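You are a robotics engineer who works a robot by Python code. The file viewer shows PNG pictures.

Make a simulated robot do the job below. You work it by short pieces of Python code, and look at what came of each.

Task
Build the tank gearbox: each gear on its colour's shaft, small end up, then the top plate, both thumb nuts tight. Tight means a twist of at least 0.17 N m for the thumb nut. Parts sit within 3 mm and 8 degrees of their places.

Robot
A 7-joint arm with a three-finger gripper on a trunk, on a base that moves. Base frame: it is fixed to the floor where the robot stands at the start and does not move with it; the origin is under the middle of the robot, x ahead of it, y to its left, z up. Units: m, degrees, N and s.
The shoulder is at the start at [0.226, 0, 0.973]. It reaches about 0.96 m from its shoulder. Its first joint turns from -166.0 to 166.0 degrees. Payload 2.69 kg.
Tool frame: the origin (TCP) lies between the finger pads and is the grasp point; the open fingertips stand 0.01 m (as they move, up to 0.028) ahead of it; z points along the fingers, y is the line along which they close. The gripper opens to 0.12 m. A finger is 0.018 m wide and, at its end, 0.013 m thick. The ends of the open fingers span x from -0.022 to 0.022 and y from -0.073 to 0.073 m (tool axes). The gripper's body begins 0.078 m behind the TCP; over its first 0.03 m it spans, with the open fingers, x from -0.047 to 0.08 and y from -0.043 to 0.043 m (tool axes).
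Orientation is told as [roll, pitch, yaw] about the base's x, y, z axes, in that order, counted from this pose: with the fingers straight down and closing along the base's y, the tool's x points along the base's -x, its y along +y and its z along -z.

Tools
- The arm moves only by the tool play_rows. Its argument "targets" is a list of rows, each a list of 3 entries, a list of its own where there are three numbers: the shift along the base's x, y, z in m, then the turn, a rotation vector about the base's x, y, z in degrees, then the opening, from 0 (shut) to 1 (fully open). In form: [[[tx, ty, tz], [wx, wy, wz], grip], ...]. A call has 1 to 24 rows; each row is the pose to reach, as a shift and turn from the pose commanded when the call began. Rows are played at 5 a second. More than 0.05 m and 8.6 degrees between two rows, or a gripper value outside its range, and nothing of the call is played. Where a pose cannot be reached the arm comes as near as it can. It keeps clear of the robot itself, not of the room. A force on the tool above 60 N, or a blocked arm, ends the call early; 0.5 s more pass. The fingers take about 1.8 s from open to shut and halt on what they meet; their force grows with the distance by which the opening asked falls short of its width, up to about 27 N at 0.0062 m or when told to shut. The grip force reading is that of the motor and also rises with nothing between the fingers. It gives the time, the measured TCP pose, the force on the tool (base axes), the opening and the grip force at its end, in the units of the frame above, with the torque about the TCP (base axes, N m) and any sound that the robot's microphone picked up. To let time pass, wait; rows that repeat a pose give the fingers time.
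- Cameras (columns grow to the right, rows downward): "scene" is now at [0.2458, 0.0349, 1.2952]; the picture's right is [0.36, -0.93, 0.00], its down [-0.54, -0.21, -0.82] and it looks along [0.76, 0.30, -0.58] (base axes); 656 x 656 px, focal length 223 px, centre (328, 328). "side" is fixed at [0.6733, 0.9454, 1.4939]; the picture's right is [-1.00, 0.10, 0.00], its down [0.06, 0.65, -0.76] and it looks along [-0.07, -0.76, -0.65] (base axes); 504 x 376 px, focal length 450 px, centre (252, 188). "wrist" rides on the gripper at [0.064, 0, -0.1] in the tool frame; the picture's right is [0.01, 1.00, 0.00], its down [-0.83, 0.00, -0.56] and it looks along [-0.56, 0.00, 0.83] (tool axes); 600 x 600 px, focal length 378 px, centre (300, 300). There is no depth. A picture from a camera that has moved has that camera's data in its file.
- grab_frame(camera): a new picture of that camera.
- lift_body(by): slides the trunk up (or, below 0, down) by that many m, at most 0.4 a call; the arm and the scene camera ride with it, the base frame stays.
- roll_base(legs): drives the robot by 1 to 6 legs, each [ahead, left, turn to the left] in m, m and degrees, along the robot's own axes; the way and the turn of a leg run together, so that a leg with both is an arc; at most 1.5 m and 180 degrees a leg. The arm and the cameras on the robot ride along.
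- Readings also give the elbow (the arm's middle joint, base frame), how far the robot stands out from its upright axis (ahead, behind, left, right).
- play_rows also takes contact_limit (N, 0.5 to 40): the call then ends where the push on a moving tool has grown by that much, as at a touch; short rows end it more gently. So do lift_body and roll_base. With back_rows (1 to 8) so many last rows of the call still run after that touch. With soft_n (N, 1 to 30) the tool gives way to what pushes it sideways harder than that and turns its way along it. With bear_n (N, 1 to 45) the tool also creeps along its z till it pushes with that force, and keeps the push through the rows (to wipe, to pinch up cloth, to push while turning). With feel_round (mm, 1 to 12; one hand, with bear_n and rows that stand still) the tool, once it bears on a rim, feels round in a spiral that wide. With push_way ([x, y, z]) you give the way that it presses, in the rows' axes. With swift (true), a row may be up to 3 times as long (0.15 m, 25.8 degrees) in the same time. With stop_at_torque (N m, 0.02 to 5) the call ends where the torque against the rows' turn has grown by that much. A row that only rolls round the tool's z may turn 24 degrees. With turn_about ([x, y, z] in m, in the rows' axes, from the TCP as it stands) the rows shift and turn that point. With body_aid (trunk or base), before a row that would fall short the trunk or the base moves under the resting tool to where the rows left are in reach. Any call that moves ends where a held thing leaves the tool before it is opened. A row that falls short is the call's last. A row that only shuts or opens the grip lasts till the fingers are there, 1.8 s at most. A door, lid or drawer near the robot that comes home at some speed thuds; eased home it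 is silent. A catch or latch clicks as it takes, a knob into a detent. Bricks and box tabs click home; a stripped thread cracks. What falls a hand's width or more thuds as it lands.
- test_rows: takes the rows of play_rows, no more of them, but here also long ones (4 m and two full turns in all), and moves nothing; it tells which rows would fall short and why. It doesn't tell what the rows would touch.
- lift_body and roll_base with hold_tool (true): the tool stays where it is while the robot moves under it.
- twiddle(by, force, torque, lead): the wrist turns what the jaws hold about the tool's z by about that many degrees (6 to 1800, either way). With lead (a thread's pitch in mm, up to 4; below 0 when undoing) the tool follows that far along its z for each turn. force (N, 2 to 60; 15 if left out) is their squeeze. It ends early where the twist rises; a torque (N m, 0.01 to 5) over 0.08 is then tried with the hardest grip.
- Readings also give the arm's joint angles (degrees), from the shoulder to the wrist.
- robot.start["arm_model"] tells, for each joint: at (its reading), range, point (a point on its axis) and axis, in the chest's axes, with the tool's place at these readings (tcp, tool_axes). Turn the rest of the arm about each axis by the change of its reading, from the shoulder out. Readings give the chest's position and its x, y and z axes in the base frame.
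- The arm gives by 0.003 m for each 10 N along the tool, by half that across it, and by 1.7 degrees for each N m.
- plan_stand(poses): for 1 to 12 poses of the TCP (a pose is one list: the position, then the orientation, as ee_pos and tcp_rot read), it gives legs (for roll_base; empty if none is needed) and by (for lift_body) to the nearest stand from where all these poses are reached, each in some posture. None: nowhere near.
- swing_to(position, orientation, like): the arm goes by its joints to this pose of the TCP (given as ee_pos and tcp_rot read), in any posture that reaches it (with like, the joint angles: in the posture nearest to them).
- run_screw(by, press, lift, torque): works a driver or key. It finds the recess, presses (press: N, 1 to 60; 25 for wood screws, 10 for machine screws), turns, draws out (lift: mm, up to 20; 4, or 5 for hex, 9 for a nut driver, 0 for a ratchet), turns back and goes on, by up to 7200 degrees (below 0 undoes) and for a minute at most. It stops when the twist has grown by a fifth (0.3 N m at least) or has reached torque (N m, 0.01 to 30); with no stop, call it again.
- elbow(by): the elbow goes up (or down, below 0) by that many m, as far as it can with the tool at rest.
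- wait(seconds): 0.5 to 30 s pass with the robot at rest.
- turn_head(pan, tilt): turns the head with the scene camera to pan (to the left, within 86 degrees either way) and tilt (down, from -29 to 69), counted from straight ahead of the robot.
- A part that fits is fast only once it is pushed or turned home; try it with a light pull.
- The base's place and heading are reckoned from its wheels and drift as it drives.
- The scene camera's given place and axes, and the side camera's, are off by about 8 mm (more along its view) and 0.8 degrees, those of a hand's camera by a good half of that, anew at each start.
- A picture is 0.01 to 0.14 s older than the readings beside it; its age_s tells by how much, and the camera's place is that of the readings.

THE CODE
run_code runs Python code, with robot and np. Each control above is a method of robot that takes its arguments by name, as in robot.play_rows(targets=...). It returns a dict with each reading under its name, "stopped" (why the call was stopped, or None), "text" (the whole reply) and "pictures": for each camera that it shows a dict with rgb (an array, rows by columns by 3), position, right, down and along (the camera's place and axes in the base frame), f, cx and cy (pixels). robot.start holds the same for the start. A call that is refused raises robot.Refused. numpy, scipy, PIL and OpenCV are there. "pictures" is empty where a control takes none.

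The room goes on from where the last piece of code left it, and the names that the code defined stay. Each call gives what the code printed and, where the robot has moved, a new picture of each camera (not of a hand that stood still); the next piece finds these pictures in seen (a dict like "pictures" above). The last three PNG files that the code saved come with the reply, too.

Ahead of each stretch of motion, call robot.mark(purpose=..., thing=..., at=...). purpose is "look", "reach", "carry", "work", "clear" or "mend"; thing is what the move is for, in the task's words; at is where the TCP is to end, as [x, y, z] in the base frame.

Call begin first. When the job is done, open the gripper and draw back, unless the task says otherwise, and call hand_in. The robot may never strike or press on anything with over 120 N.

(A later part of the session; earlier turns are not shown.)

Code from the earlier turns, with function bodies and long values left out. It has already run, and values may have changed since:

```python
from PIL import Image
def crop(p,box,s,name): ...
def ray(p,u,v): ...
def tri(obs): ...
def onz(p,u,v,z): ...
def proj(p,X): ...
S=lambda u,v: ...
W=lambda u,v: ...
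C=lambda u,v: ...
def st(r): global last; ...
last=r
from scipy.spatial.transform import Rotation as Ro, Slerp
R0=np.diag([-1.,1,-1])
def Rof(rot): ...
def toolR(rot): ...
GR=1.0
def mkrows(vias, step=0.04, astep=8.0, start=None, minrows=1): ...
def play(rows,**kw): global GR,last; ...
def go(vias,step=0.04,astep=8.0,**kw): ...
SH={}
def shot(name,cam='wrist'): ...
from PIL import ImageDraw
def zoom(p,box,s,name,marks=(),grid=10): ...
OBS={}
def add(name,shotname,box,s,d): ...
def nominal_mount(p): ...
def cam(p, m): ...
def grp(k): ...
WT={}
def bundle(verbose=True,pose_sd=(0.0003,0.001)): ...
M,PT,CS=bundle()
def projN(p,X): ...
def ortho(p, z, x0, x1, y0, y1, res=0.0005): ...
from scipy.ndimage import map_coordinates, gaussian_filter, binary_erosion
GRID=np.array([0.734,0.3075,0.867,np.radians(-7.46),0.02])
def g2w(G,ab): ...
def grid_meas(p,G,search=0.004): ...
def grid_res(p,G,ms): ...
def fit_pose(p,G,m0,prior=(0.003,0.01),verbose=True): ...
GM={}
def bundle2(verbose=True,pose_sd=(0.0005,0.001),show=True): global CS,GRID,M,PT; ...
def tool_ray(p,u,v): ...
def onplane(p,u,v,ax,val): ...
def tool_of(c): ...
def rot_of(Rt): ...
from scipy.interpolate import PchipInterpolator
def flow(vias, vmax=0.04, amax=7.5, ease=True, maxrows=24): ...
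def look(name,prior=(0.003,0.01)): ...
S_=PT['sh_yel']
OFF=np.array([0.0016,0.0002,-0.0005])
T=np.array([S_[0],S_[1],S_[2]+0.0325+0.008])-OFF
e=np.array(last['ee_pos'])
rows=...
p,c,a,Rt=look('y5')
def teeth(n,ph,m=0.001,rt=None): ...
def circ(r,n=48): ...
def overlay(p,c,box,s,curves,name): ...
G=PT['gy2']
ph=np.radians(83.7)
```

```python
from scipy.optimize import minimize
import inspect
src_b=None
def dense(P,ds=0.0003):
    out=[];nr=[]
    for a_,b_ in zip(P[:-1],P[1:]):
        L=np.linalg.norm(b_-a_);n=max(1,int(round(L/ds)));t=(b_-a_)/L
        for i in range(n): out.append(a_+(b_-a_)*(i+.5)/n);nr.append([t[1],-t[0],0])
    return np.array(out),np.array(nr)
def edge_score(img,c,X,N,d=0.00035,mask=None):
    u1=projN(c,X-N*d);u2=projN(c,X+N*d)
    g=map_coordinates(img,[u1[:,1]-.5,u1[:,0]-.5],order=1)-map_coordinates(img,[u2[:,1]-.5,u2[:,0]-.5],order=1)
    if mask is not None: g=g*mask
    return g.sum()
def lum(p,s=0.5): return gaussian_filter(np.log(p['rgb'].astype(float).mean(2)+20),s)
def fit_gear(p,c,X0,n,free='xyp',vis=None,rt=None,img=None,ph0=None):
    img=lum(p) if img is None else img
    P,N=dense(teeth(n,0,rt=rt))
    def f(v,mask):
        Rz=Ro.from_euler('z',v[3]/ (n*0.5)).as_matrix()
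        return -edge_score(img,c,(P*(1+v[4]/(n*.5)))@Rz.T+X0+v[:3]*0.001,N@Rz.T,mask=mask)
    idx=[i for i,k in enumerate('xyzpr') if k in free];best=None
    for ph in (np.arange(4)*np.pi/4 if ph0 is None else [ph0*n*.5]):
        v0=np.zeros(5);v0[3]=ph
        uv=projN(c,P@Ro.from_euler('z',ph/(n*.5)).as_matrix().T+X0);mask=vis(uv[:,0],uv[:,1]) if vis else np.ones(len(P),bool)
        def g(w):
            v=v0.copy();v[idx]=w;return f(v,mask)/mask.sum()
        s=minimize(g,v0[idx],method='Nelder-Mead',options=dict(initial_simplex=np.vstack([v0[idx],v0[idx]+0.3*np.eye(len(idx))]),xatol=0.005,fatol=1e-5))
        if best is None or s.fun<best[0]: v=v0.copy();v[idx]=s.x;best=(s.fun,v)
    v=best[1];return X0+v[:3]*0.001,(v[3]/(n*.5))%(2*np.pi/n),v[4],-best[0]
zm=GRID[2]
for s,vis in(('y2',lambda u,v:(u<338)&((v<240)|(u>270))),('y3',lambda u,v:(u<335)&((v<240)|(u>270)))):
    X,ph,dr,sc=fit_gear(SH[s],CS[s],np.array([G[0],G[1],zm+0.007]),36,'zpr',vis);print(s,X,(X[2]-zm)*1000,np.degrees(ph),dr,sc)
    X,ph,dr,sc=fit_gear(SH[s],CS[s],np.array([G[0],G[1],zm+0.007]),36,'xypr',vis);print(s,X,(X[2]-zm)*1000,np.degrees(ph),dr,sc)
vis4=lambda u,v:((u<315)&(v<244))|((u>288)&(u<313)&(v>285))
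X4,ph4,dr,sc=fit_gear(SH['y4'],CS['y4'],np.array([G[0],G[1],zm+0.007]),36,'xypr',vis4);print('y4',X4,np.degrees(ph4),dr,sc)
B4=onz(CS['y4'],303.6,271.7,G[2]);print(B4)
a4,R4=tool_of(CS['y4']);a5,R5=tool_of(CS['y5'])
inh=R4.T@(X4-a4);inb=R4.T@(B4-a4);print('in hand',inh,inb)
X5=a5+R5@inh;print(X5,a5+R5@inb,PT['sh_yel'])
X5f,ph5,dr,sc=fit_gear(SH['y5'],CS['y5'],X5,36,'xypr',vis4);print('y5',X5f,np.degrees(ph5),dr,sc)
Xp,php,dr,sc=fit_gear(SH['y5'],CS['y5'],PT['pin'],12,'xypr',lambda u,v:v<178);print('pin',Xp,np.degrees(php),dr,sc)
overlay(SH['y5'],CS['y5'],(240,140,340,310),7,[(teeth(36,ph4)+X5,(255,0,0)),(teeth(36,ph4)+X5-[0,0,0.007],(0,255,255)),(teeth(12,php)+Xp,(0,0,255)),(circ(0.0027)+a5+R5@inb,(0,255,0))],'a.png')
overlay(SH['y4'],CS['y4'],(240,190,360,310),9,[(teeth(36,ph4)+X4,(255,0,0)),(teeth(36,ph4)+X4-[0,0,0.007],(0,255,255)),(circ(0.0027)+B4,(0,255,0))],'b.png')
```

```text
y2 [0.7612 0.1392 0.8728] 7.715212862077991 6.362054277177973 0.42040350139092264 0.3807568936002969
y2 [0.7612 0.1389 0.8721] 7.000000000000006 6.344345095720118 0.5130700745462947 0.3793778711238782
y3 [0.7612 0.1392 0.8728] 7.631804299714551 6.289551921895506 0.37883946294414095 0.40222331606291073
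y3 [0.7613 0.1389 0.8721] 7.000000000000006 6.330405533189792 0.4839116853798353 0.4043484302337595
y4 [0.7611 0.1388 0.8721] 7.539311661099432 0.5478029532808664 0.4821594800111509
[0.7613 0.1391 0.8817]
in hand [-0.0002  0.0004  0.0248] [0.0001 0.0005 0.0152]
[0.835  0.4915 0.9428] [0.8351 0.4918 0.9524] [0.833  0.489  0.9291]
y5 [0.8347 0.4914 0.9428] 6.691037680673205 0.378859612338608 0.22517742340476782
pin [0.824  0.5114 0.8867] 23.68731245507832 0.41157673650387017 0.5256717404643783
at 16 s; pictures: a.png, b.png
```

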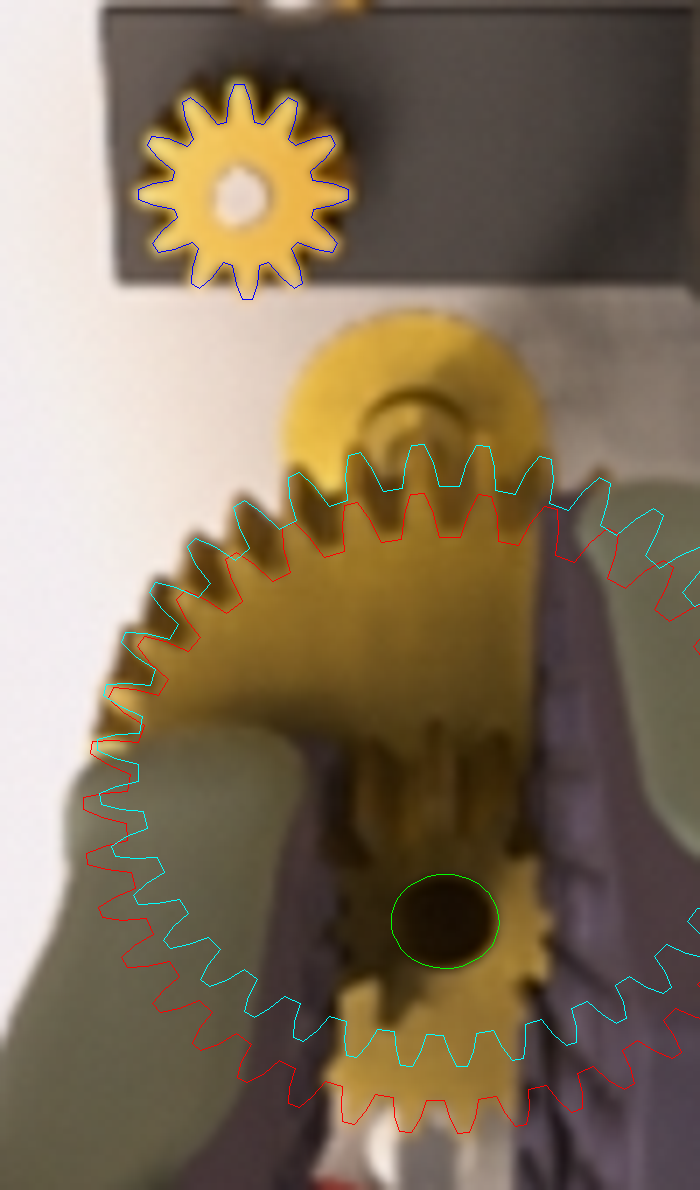

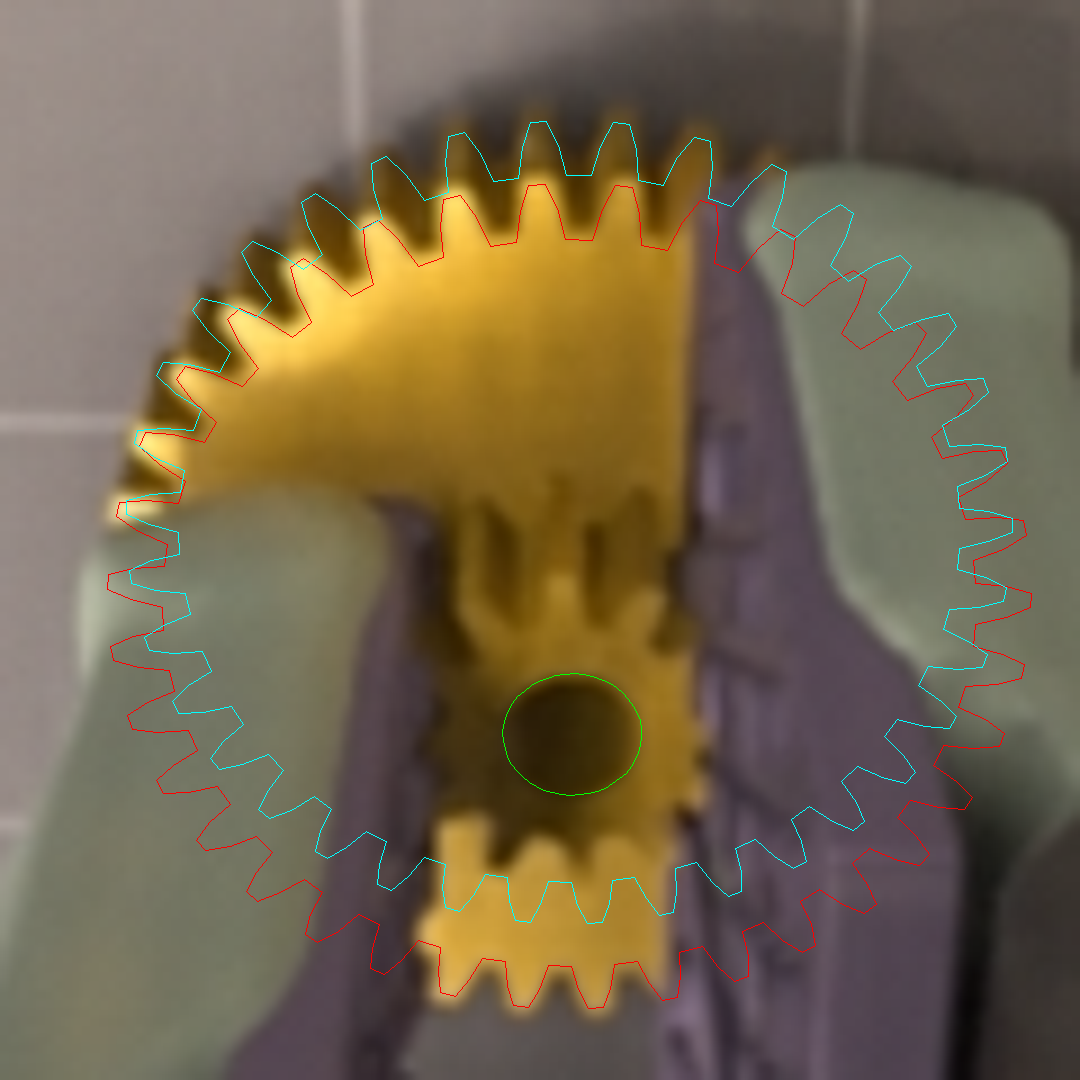

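```python
d=PT['sh_yel']-(a5+R5@inb);print(d)
w=[-0.15,0,-0.8]
rows=[[[d[0],d[1],-z],w,0.0] for z in(0.002,0.003,0.005,0.007,0.009,0.012,0.016,0.020)]
r=play(rows,contact_limit=4)
p,c,a,Rt=look('y6')
Xb=a+Rt@inb;print('bore',Xb,(Xb-PT['sh_yel'])*1000)
zoom(p,(240,140,360,310),6,'a.png',marks=[proj(c,PT[k]) for k in PT]+[proj(c,Xb)])
```

```text
[-0.0021 -0.0028 -0.0233]
{'t': 17.6, 'stopped': None, 'ee_pos': [0.8303, 0.488, 0.9494], 'tcp_rot': [0.3, 0.0, -97.5], 'contact_force': [-0.4, 0.7, 0.9], 'moment': [0.0, 0.02, 0.04], 'finger_gap': 0.0104, 'grip_force': 27.1, 'joint angles': [26.0, 113.5, -74.4, 105.7, -63.2, 97.4, 2.5]}
["joints allow a turn about the tool's z of: [170.0, -180.0]"]
166 159 rms 0.29 [ 4.0106  1.9806 -1.1331] [-0.2142 -0.1656 -0.4082]
y6 tool [0.8325 0.4889 0.9493] [  0.21   0.03 -97.35] h 84.2 off [ 2.2  0.9 -0.1]
bore [0.8331 0.489  0.9341] [ 0.0598 -0.043   5.0036]
at 18 s; pictures: scene, wrist, side, a.png
```

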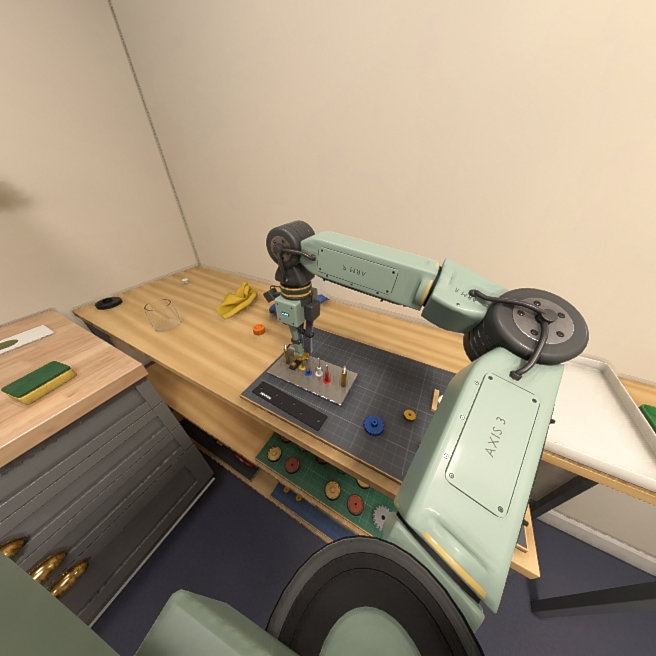

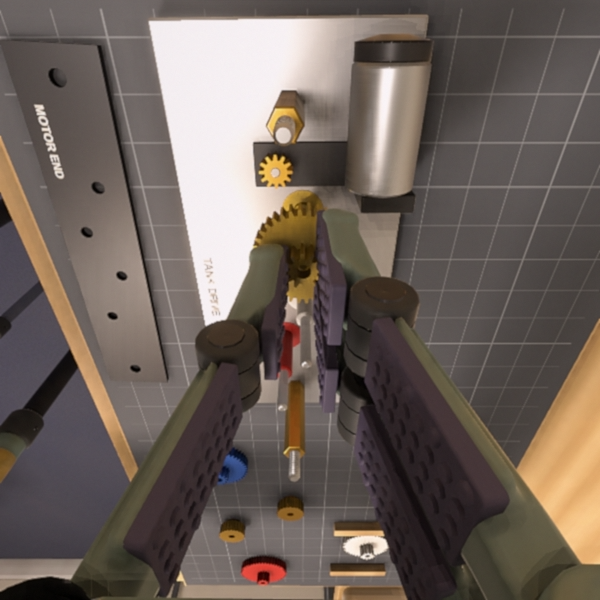

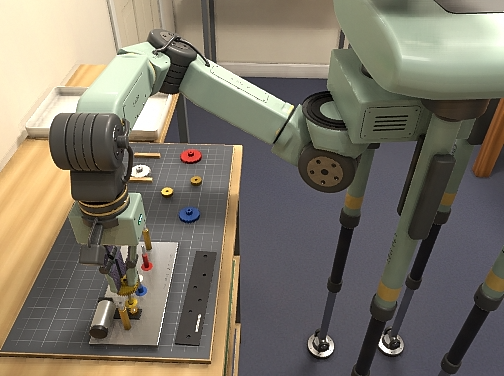

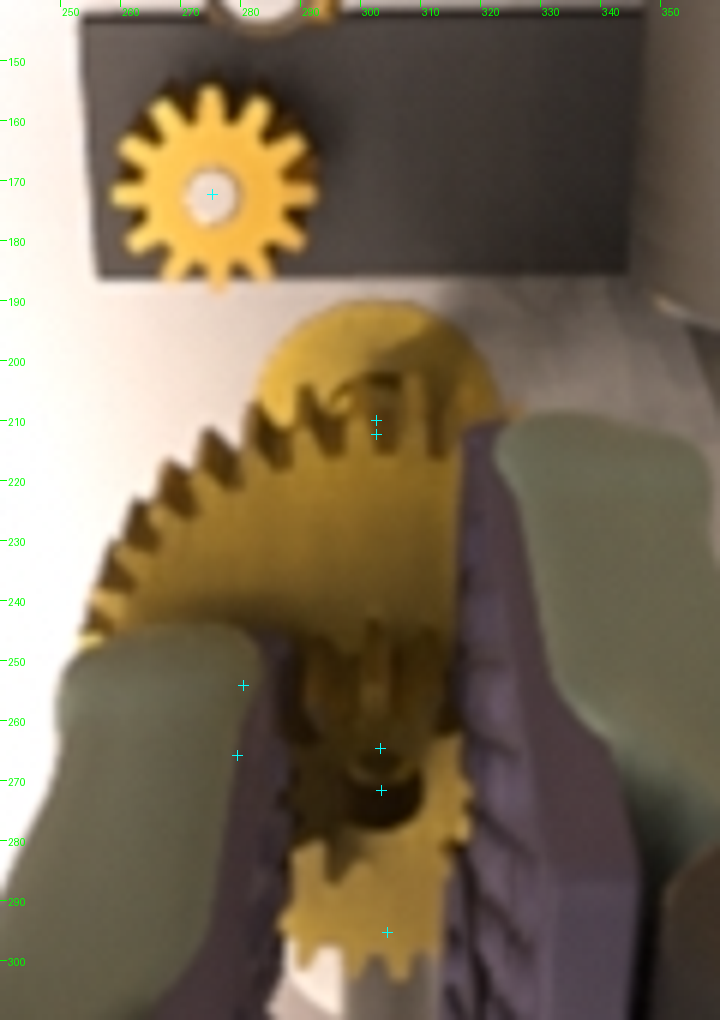

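```python
rows=[[[0,0,-z],[0,0,0],0.0] for z in(0.005,0.010,0.015,0.020,0.025,0.028,0.031,0.034,0.036,0.038,0.040,0.042,0.043)]
r=play(rows,contact_limit=5)
p,c,a,Rt=look('y7')
Xb=a+Rt@inb;print('bore',Xb,(Xb-PT['sh_yel'])*1000,'under over spacer',(Xb[2]-0.0166-PT['sp_yel'][2])*1000)
zoom(p,(220,140,380,340),5,'a.png',marks=[proj(c,PT[k]) for k in PT]+[proj(c,Xb)])
```

```text
{'t': 20.7, 'stopped': "stopped in row 13: the force on the tool changed by as much as was asked; the commanded pose now lies on the row's line, as far along as the tool got", 'ee_pos': [0.8302, 0.4858, 0.9104], 'tcp_rot': [0.2, 0.0, -97.5], 'contact_force': [-0.5, 0.1, 0.0], 'moment': [-0.01, 0.0, 0.01], 'finger_gap': 0.01, 'grip_force': 27.4, 'joint angles': [26.3, 111.0, -77.7, 109.0, -66.4, 94.1, 3.7]}
["joints allow a turn about the tool's z of: [170.0, -180.0]", "stopped in row 13: the force on the tool changed by as much as was asked; the commanded pose now lies on the row's line, as far along as the tool got"]
122 112 rms 0.303 [4.3301 1.4396 0.4805] [-0.1746 -0.2183 -0.5424]
y7 tool [0.8327 0.4888 0.9104] [  0.18   0.06 -97.36] h 45.3 off [2.5 3.  0. ]
bore [0.8333 0.4888 0.8953] [  0.3062  -0.1968 -33.8453] under over spacer 1.0283475738640524
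at 21 s; pictures: scene, wrist, side, a.png
```

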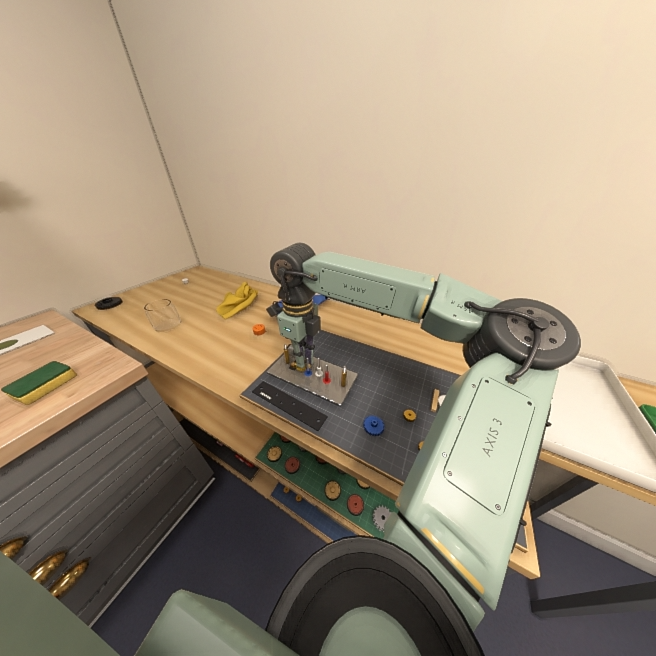

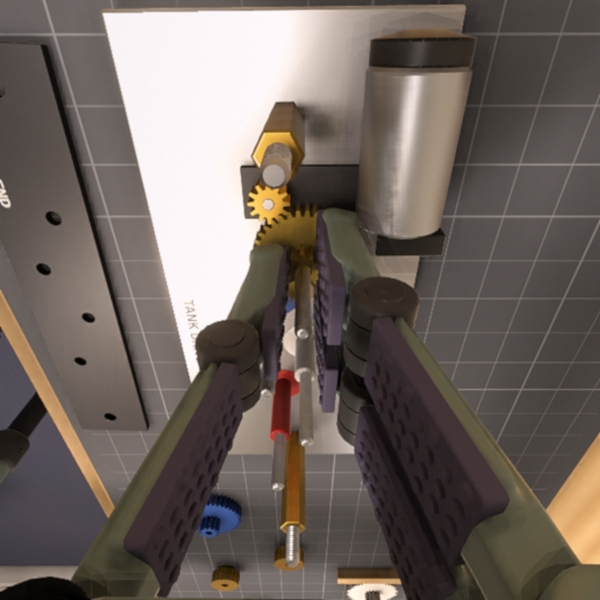

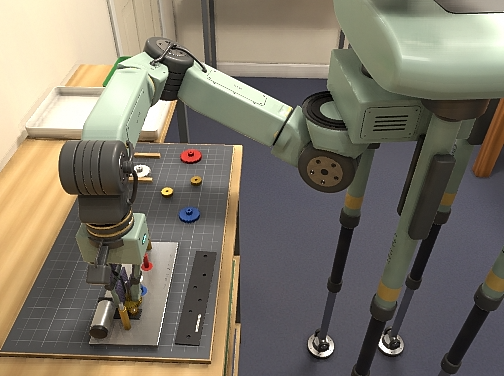

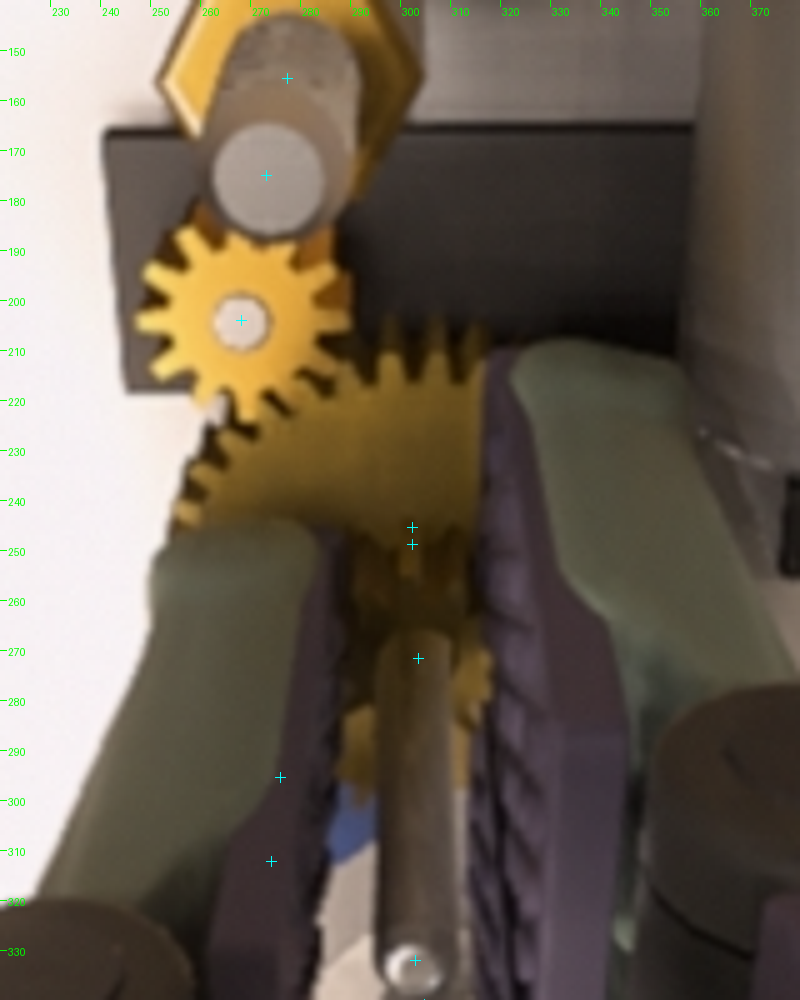

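```python
zm=GRID[2]
for s in CS: print(s,((tool_of(CS[s])[0]-SH[s]['ee'])*1000).round(1),SH[s]['rot'][2])
B=onz(CS['p1'],*OBS['gb']['p1'],zm+0.0166);print('blue',B)
e=np.array(last['ee_pos'])
robot.mark(purpose="clear",thing="yellow gear",at=[float(e[0]),float(e[1]),float(e[2]+0.065)])
r=play([[[0,0,0],[0,0,0],0.15],[[0,0,0.012],[0,0,0],0.15],[[0,0,0.04],[0,0,0],0.15],[[0,0,0.065],[0,0,0],0.15]])
p=shot('y8');zoom(p,(220,120,380,340),5,'b.png')
T=np.array([B[0]-0.001,B[1]-0.001,zm+0.050])
robot.mark(purpose="reach",thing="blue gear",at=[float(T[0]),float(T[1]),0.897])
rows=flow([([0.785,0.40,0.978],[0,0,-65],0.22),([T[0]+0.004,T[1]+0.015,0.945],[0,0,-28],0.22),(T,[0,0,-20],0.22)])
print(len(rows),robot.test_rows(targets=rows)['text'])
r=play(rows)
p,c,a,Rt=look('b1')
zoom(p,(200,150,400,350),5,'a.png',marks=[proj(c,B),proj(c,[a[0],a[1],B[2]])])
```

```text
g1 [-0.3 -0.3 -0.2] 0.0
p1 [-0.2  0.7 -0.7] -80.1
w1 [-0.9  0.2  0.2] 0.4
y1 [0.6 1.5 1.1] -97.0
y2 [ 0.6 -0.1  0.1] -97.0
y3 [ 1.2  0.7 -0.4] -97.0
y4 [0.7 0.9 0.3] -97.0
y5 [ 3.2  1.5 -0.9] -97.0
blue [0.7423 0.2812 0.8817]
{'t': 22.2, 'stopped': None, 'ee_pos': [0.8306, 0.4875, 0.9771], 'tcp_rot': [0.3, 0.1, -97.5], 'contact_force': [0.3, -0.2, -0.3], 'moment': [0.01, -0.01, -0.02], 'finger_gap': 0.0179, 'grip_force': 0.1, 'joint angles': [25.7, 115.4, -72.4, 103.0, -61.2, 99.7, 1.6]}
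["joints allow a turn about the tool's z of: [170.0, -180.0]"]
12 every row is in reach
{'t': 25.1, 'stopped': None, 'ee_pos': [0.7431, 0.2823, 0.9149], 'tcp_rot': [-0.2, -0.5, -20.3], 'contact_force': [0.0, 0.1, -0.1], 'moment': [0.0, 0.01, -0.03], 'finger_gap': 0.0263, 'grip_force': 0.0, 'joint angles': [65.8, 105.0, -60.5, 135.5, -58.7, 99.0, -83.3]}
["joints allow a turn about the tool's z of: [60.0, -90.0]"]
212 196 rms 0.312 [ 2.8002 -1.1998  0.3216] [-0.2794  0.0343 -0.5416]
b1 tool [0.742  0.2823 0.9141] [ -0.24  -0.61 -20.05] h 48.9 off [-1.1  0.  -0.8]
at 25 s; pictures: scene, wrist, side, b.png, a.png
```

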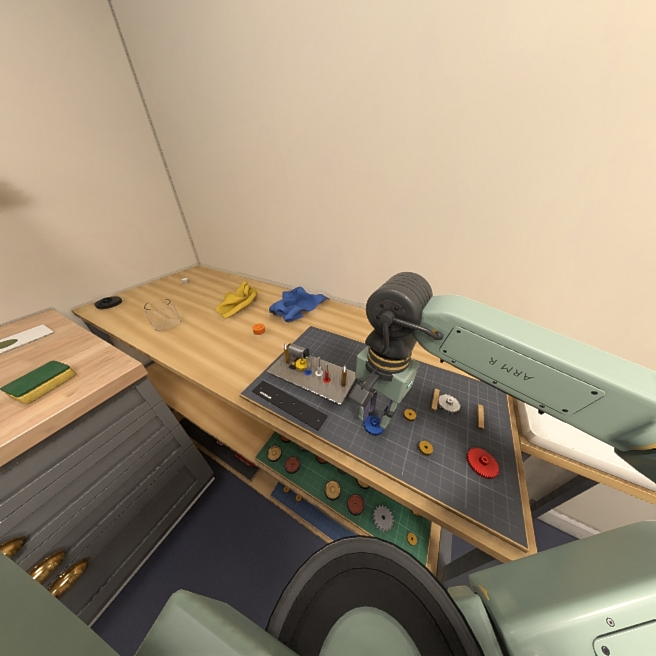

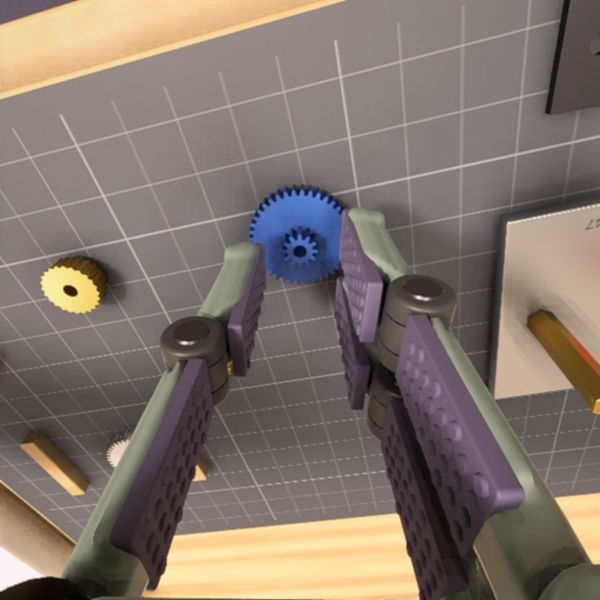

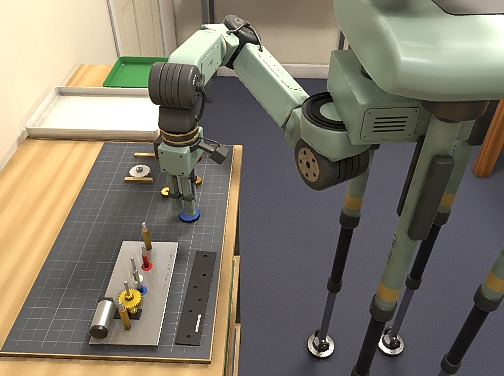

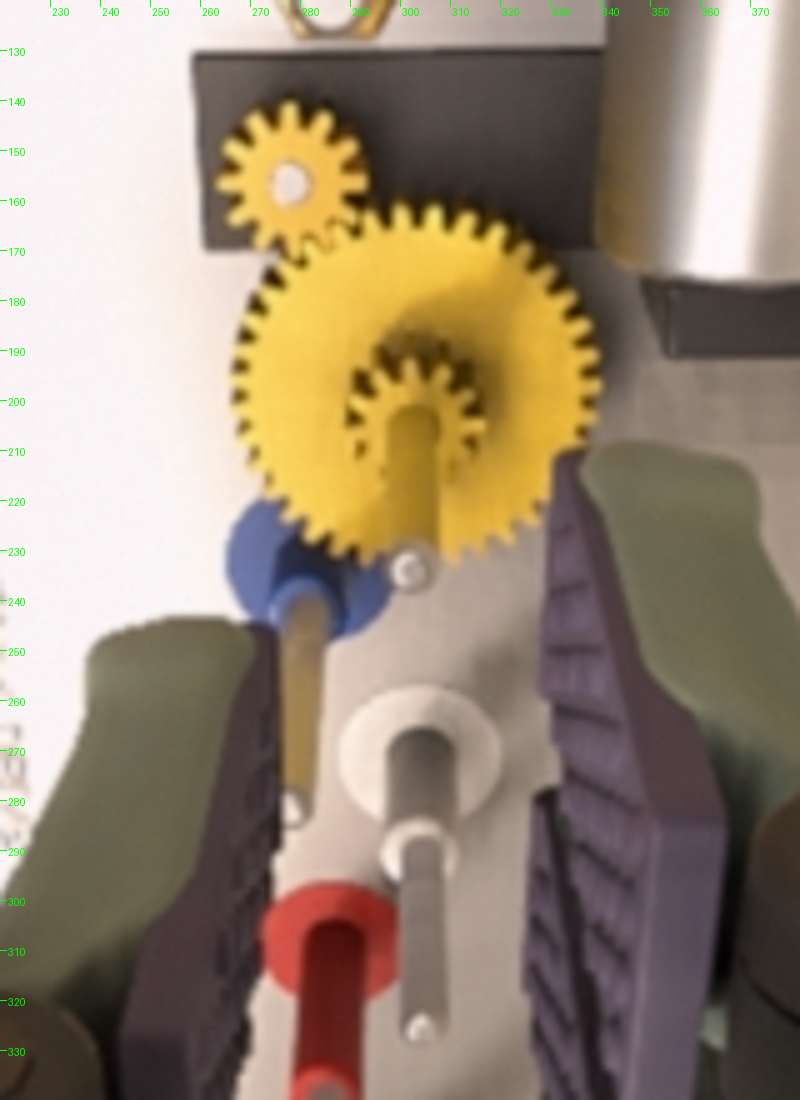

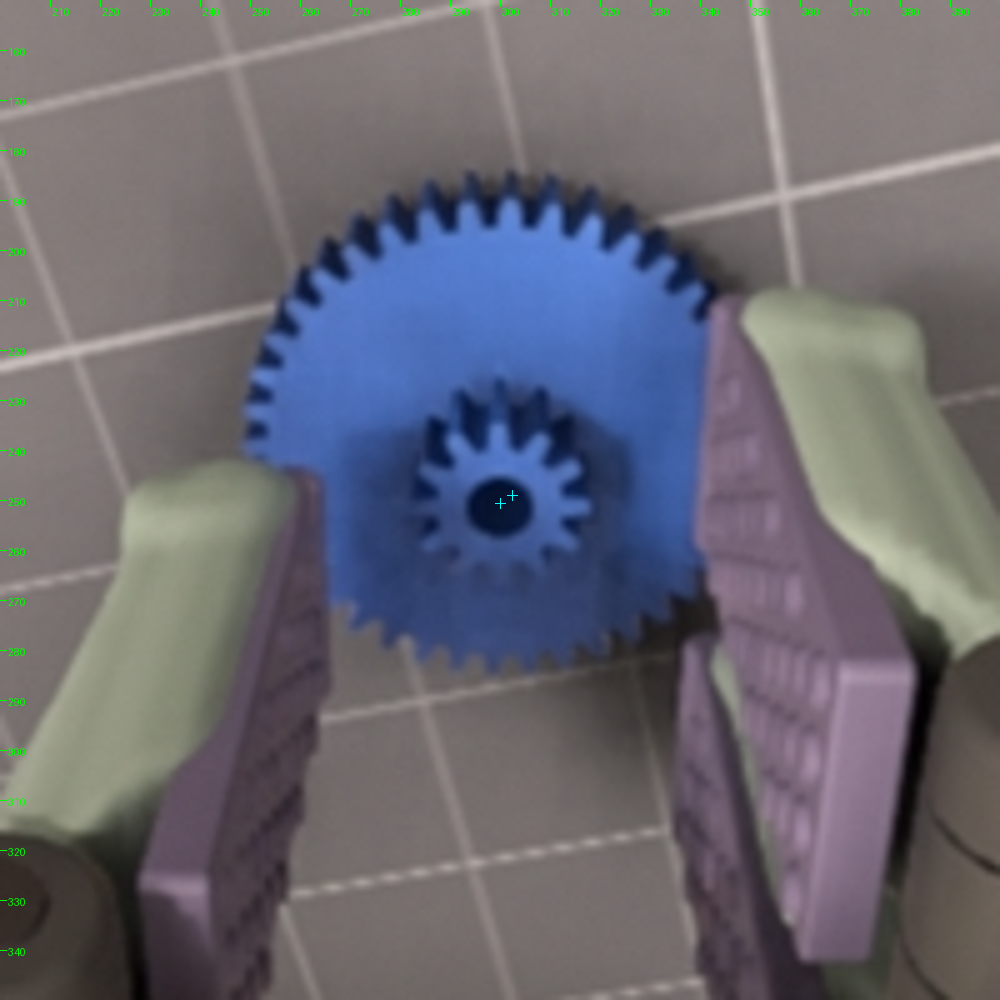

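```python
B=onz(c,200+500/5,150+507/5,zm+0.0166);print(B)
def wfix(Rt,yaw=None):
    rr=rot_of(Rt);tgt=Rof([0,0,rr[2] if yaw is None else yaw])
    return (tgt*Rof(rr).inv()).as_rotvec(degrees=True),tgt.as_matrix()@R0
w,Rn=wfix(Rt);d=B-(a+Rn@inb);print(d,w)
L=lambda x:[float(v) for v in x]
r=play([[L([d[0],d[1],d[2]*0.55]),L(w),0.22],[L([d[0],d[1],d[2]*0.9]),L(w),0.22],[L(d),L(w),0.2],[L(d),L(w),0.0]])
p,c,a,Rt=look('b2')
zoom(p,(230,180,370,320),7,'a.png',marks=[proj(c,B),proj(c,a+Rt@inb)])
```

```text
[0.7426 0.2811 0.8817]
[ 0.0005 -0.0018 -0.0171] [0.4346 0.4903 0.0013]
{'t': 26.7, 'stopped': None, 'ee_pos': [0.7422, 0.2792, 0.8971], 'tcp_rot': [0.0, 0.6, -20.2], 'contact_force': [-0.3, -1.8, 0.4], 'moment': [0.0, 0.04, 0.02], 'finger_gap': 0.0085, 'grip_force': 26.4, 'joint angles': [66.4, 103.0, -62.7, 136.7, -60.6, 98.1, -83.7]}
["joints allow a turn about the tool's z of: [60.0, -90.0]"]
186 172 rms 0.349 [ 1.8754 -0.9009  0.4564] [-0.3184 -0.0233 -0.5073]
b2 tool [0.7418 0.2791 0.897 ] [  0.07   0.33 -20.05] h 31.8 off [-0.4 -0.1 -0.1]
at 27 s; pictures: scene, wrist, side, a.png
```

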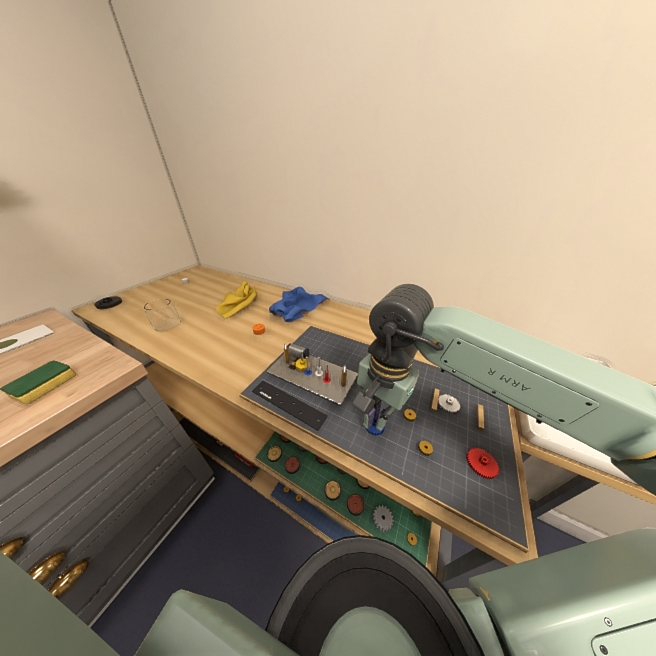

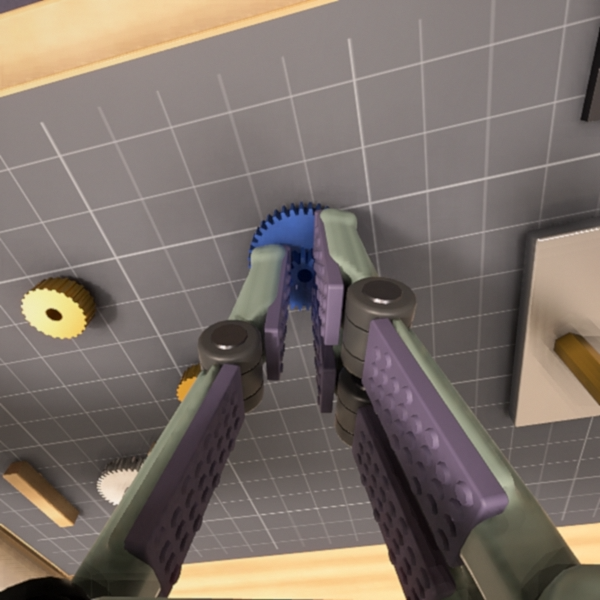

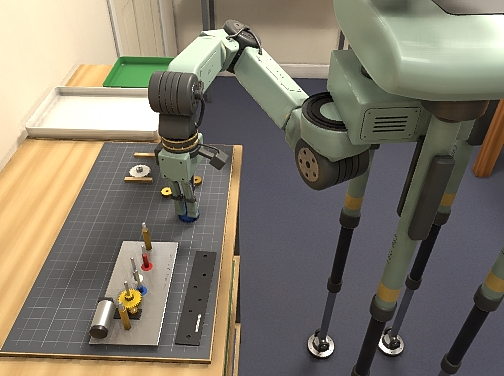

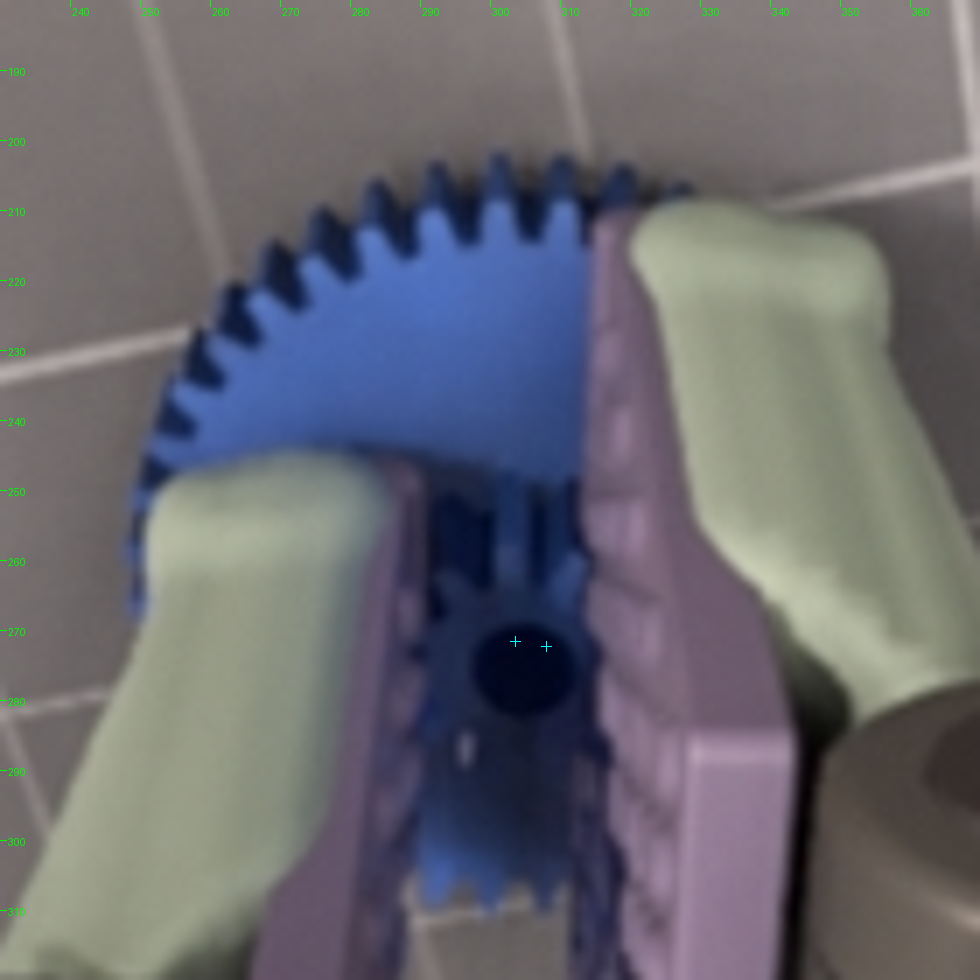

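```python
def lumc(p,ch,s=0.5): return gaussian_filter(np.log(p['rgb'][...,ch].astype(float)+20),s)
Bb=onz(c,304.7,275.4,zm+0.0166)
visb=lambda u,v:((u<312)&(v<244))|((u>291)&(u<310)&(v>295))
Xw,phb,dr,sc=fit_gear(p,c,np.r_[Bb[:2],zm+0.0077],40,'xypr',visb,img=lumc(p,2));print(Bb,Xw,np.degrees(phb),dr,sc)
overlay(p,c,(240,190,360,320),8,[(teeth(40,phb)+Xw,(255,0,0)),(teeth(40,phb)+Xw-[0,0,0.0077],(0,255,255)),(circ(0.0027)+Bb,(0,255,0))],'b.png')
inb_b=Rt.T@(Bb-a);inw_b=Rt.T@(Xw-a);phrel_b=np.degrees(phb)-rot_of(Rt)[2];print(inb_b,inw_b,phrel_b)
# yellow pinion's phase from the picture after letting go
m,GM['y8']=fit_pose(SH['y8'],GRID,M);c8=cam(SH['y8'],m)
Yp=np.r_[PT['sh_yel'][:2],PT['sp_yel'][2]+0.0166]
Xp,phy,dr,sc=fit_gear(SH['y8'],c8,Yp,12,'xyp',lambda u,v:v<208);print('ypin',Xp-Yp,np.degrees(phy),sc)
Xq,phyw,dr,sc=fit_gear(SH['y8'],c8,Yp-[0,0,0.0089],36,'zpr',lambda u,v:(v<208)&(u>292));print('ywheel',(Xq[2]-zm)*1000,np.degrees(phyw),sc)
overlay(SH['y8'],c8,(255,145,350,245),8,[(teeth(12,phy)+Xp,(255,0,0)),(teeth(36,phyw)+Xq,(0,0,255))],'a.png')
def need_phase(drv,ph_drv_deg,new,n):
    # phase (deg) that a wheel of n teeth at new needs to mesh with a 12-tooth pinion at drv
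    ang=np.degrees(np.arctan2(new[1]-drv[1],new[0]-drv[0]))
    off=(ph_drv_deg-ang+15)%30-15
    return (ang+180-off*12/n+180/n)%(360/n)
nb=need_phase(PT['sh_yel'],np.degrees(phy),PT['sh_blue'],40);print('need',nb,'yaws',[round((nb-phrel_b)%9+9*k,1) for k in range(5,10)])
```

```text
[0.7434 0.2796 0.8817] [0.7433 0.2798 0.8728] 2.79053783179292 0.3612474623193729 0.383958433962568
[-0.0014  0.0009  0.0152] [-0.0014  0.0011  0.0241] 22.83928256017696
184 174 rms 0.27 [ 3.177   1.5272 -2.0548] [-0.23   -0.128  -0.3962]
ypin [ 0.0003 -0.0006  0.    ] 26.78746327008348 0.3482385099138171
ywheel 21.660782656031664 6.072118175641124 0.4647271832872795
need 8.364502384226228 yaws [np.float64(48.5), np.float64(57.5), np.float64(66.5), np.float64(75.5), np.float64(84.5)]
at 27 s; pictures: b.png, a.png
```

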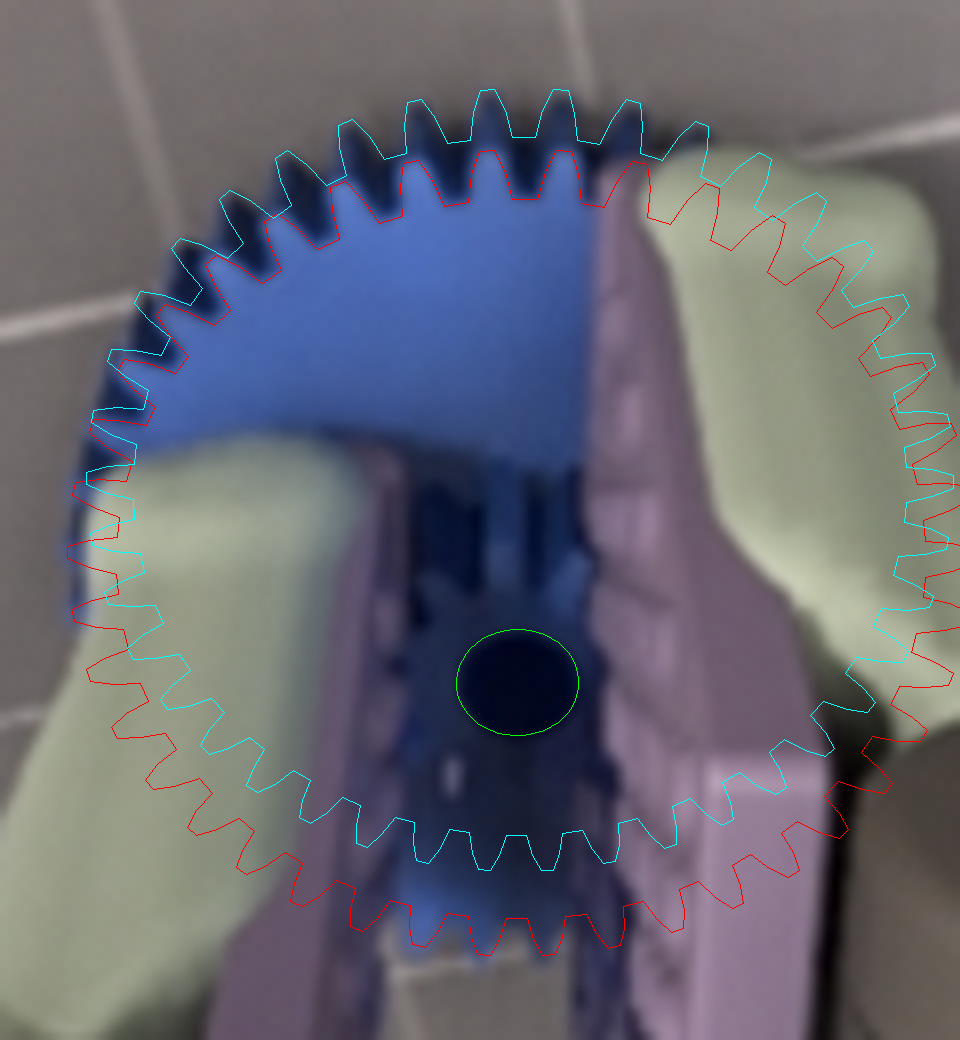

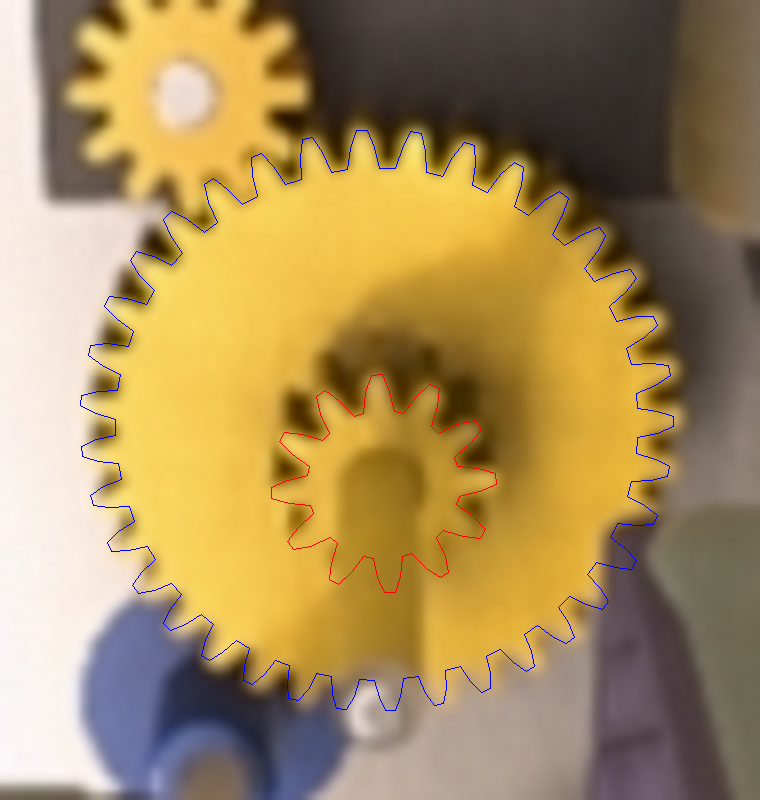

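```python
yaw=66.7;Rn=toolR([0,0,yaw]);S_=PT['sh_blue']
T=np.array([S_[0],S_[1],S_[2]+0.0166+0.008])-Rn@inb_b-np.array([0.0,0.0,0.0])
robot.mark(purpose="carry",thing="blue gear",at=[float(T[0]),float(T[1]),0.92])
e=np.array(last['ee_pos'])
rows=flow([(e+[0,0.002,0.035],[0,0,-15],0),([0.765,0.345,0.982],[0,0,15],0),([T[0]-0.010,T[1]-0.025,0.986],[0,0,55],0),(T,[0,0,yaw],0)])
print(len(rows),robot.test_rows(targets=rows)['text'])
r=play(rows)
p,c,a,Rt=look('b3')
Xb=a+Rt@inb_b;print('bore',Xb,(Xb-S_)*1000)
zoom(p,(220,80,380,330),5,'a.png',marks=[proj(c,PT[k]) for k in PT]+[proj(c,Xb)])
zoom(p,(240,300,380,520),5,'b.png',marks=[proj(c,PT[k]) for k in PT]+[proj(c,Xb)])
```

```text
13 every row is in reach
{'t': 29.8, 'stopped': None, 'ee_pos': [0.8201, 0.4649, 0.97], 'tcp_rot': [0.4, -0.4, 66.7], 'contact_force': [0.4, -0.8, -0.5], 'moment': [0.04, -0.01, -0.03], 'finger_gap': 0.0085, 'grip_force': 27.1, 'joint angles': [26.1, 104.5, -64.4, 107.8, -67.1, 108.3, -157.5]}
["joints allow a turn about the tool's z of: [340.0, -10.0]"]
87 87 rms 0.26 [2.6599 0.726  0.1254] [-0.0081 -0.3661 -0.6623]
b3 tool [0.8205 0.4636 0.9685] [-0.08 -0.18 66.74] h 103.3 off [ 0.4 -1.3 -1.5]
bore [0.8202 0.4653 0.9532] [ 1.2303 -1.5948 24.1102]
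at 30 s; pictures: scene, wrist, side, a.png, b.png
```

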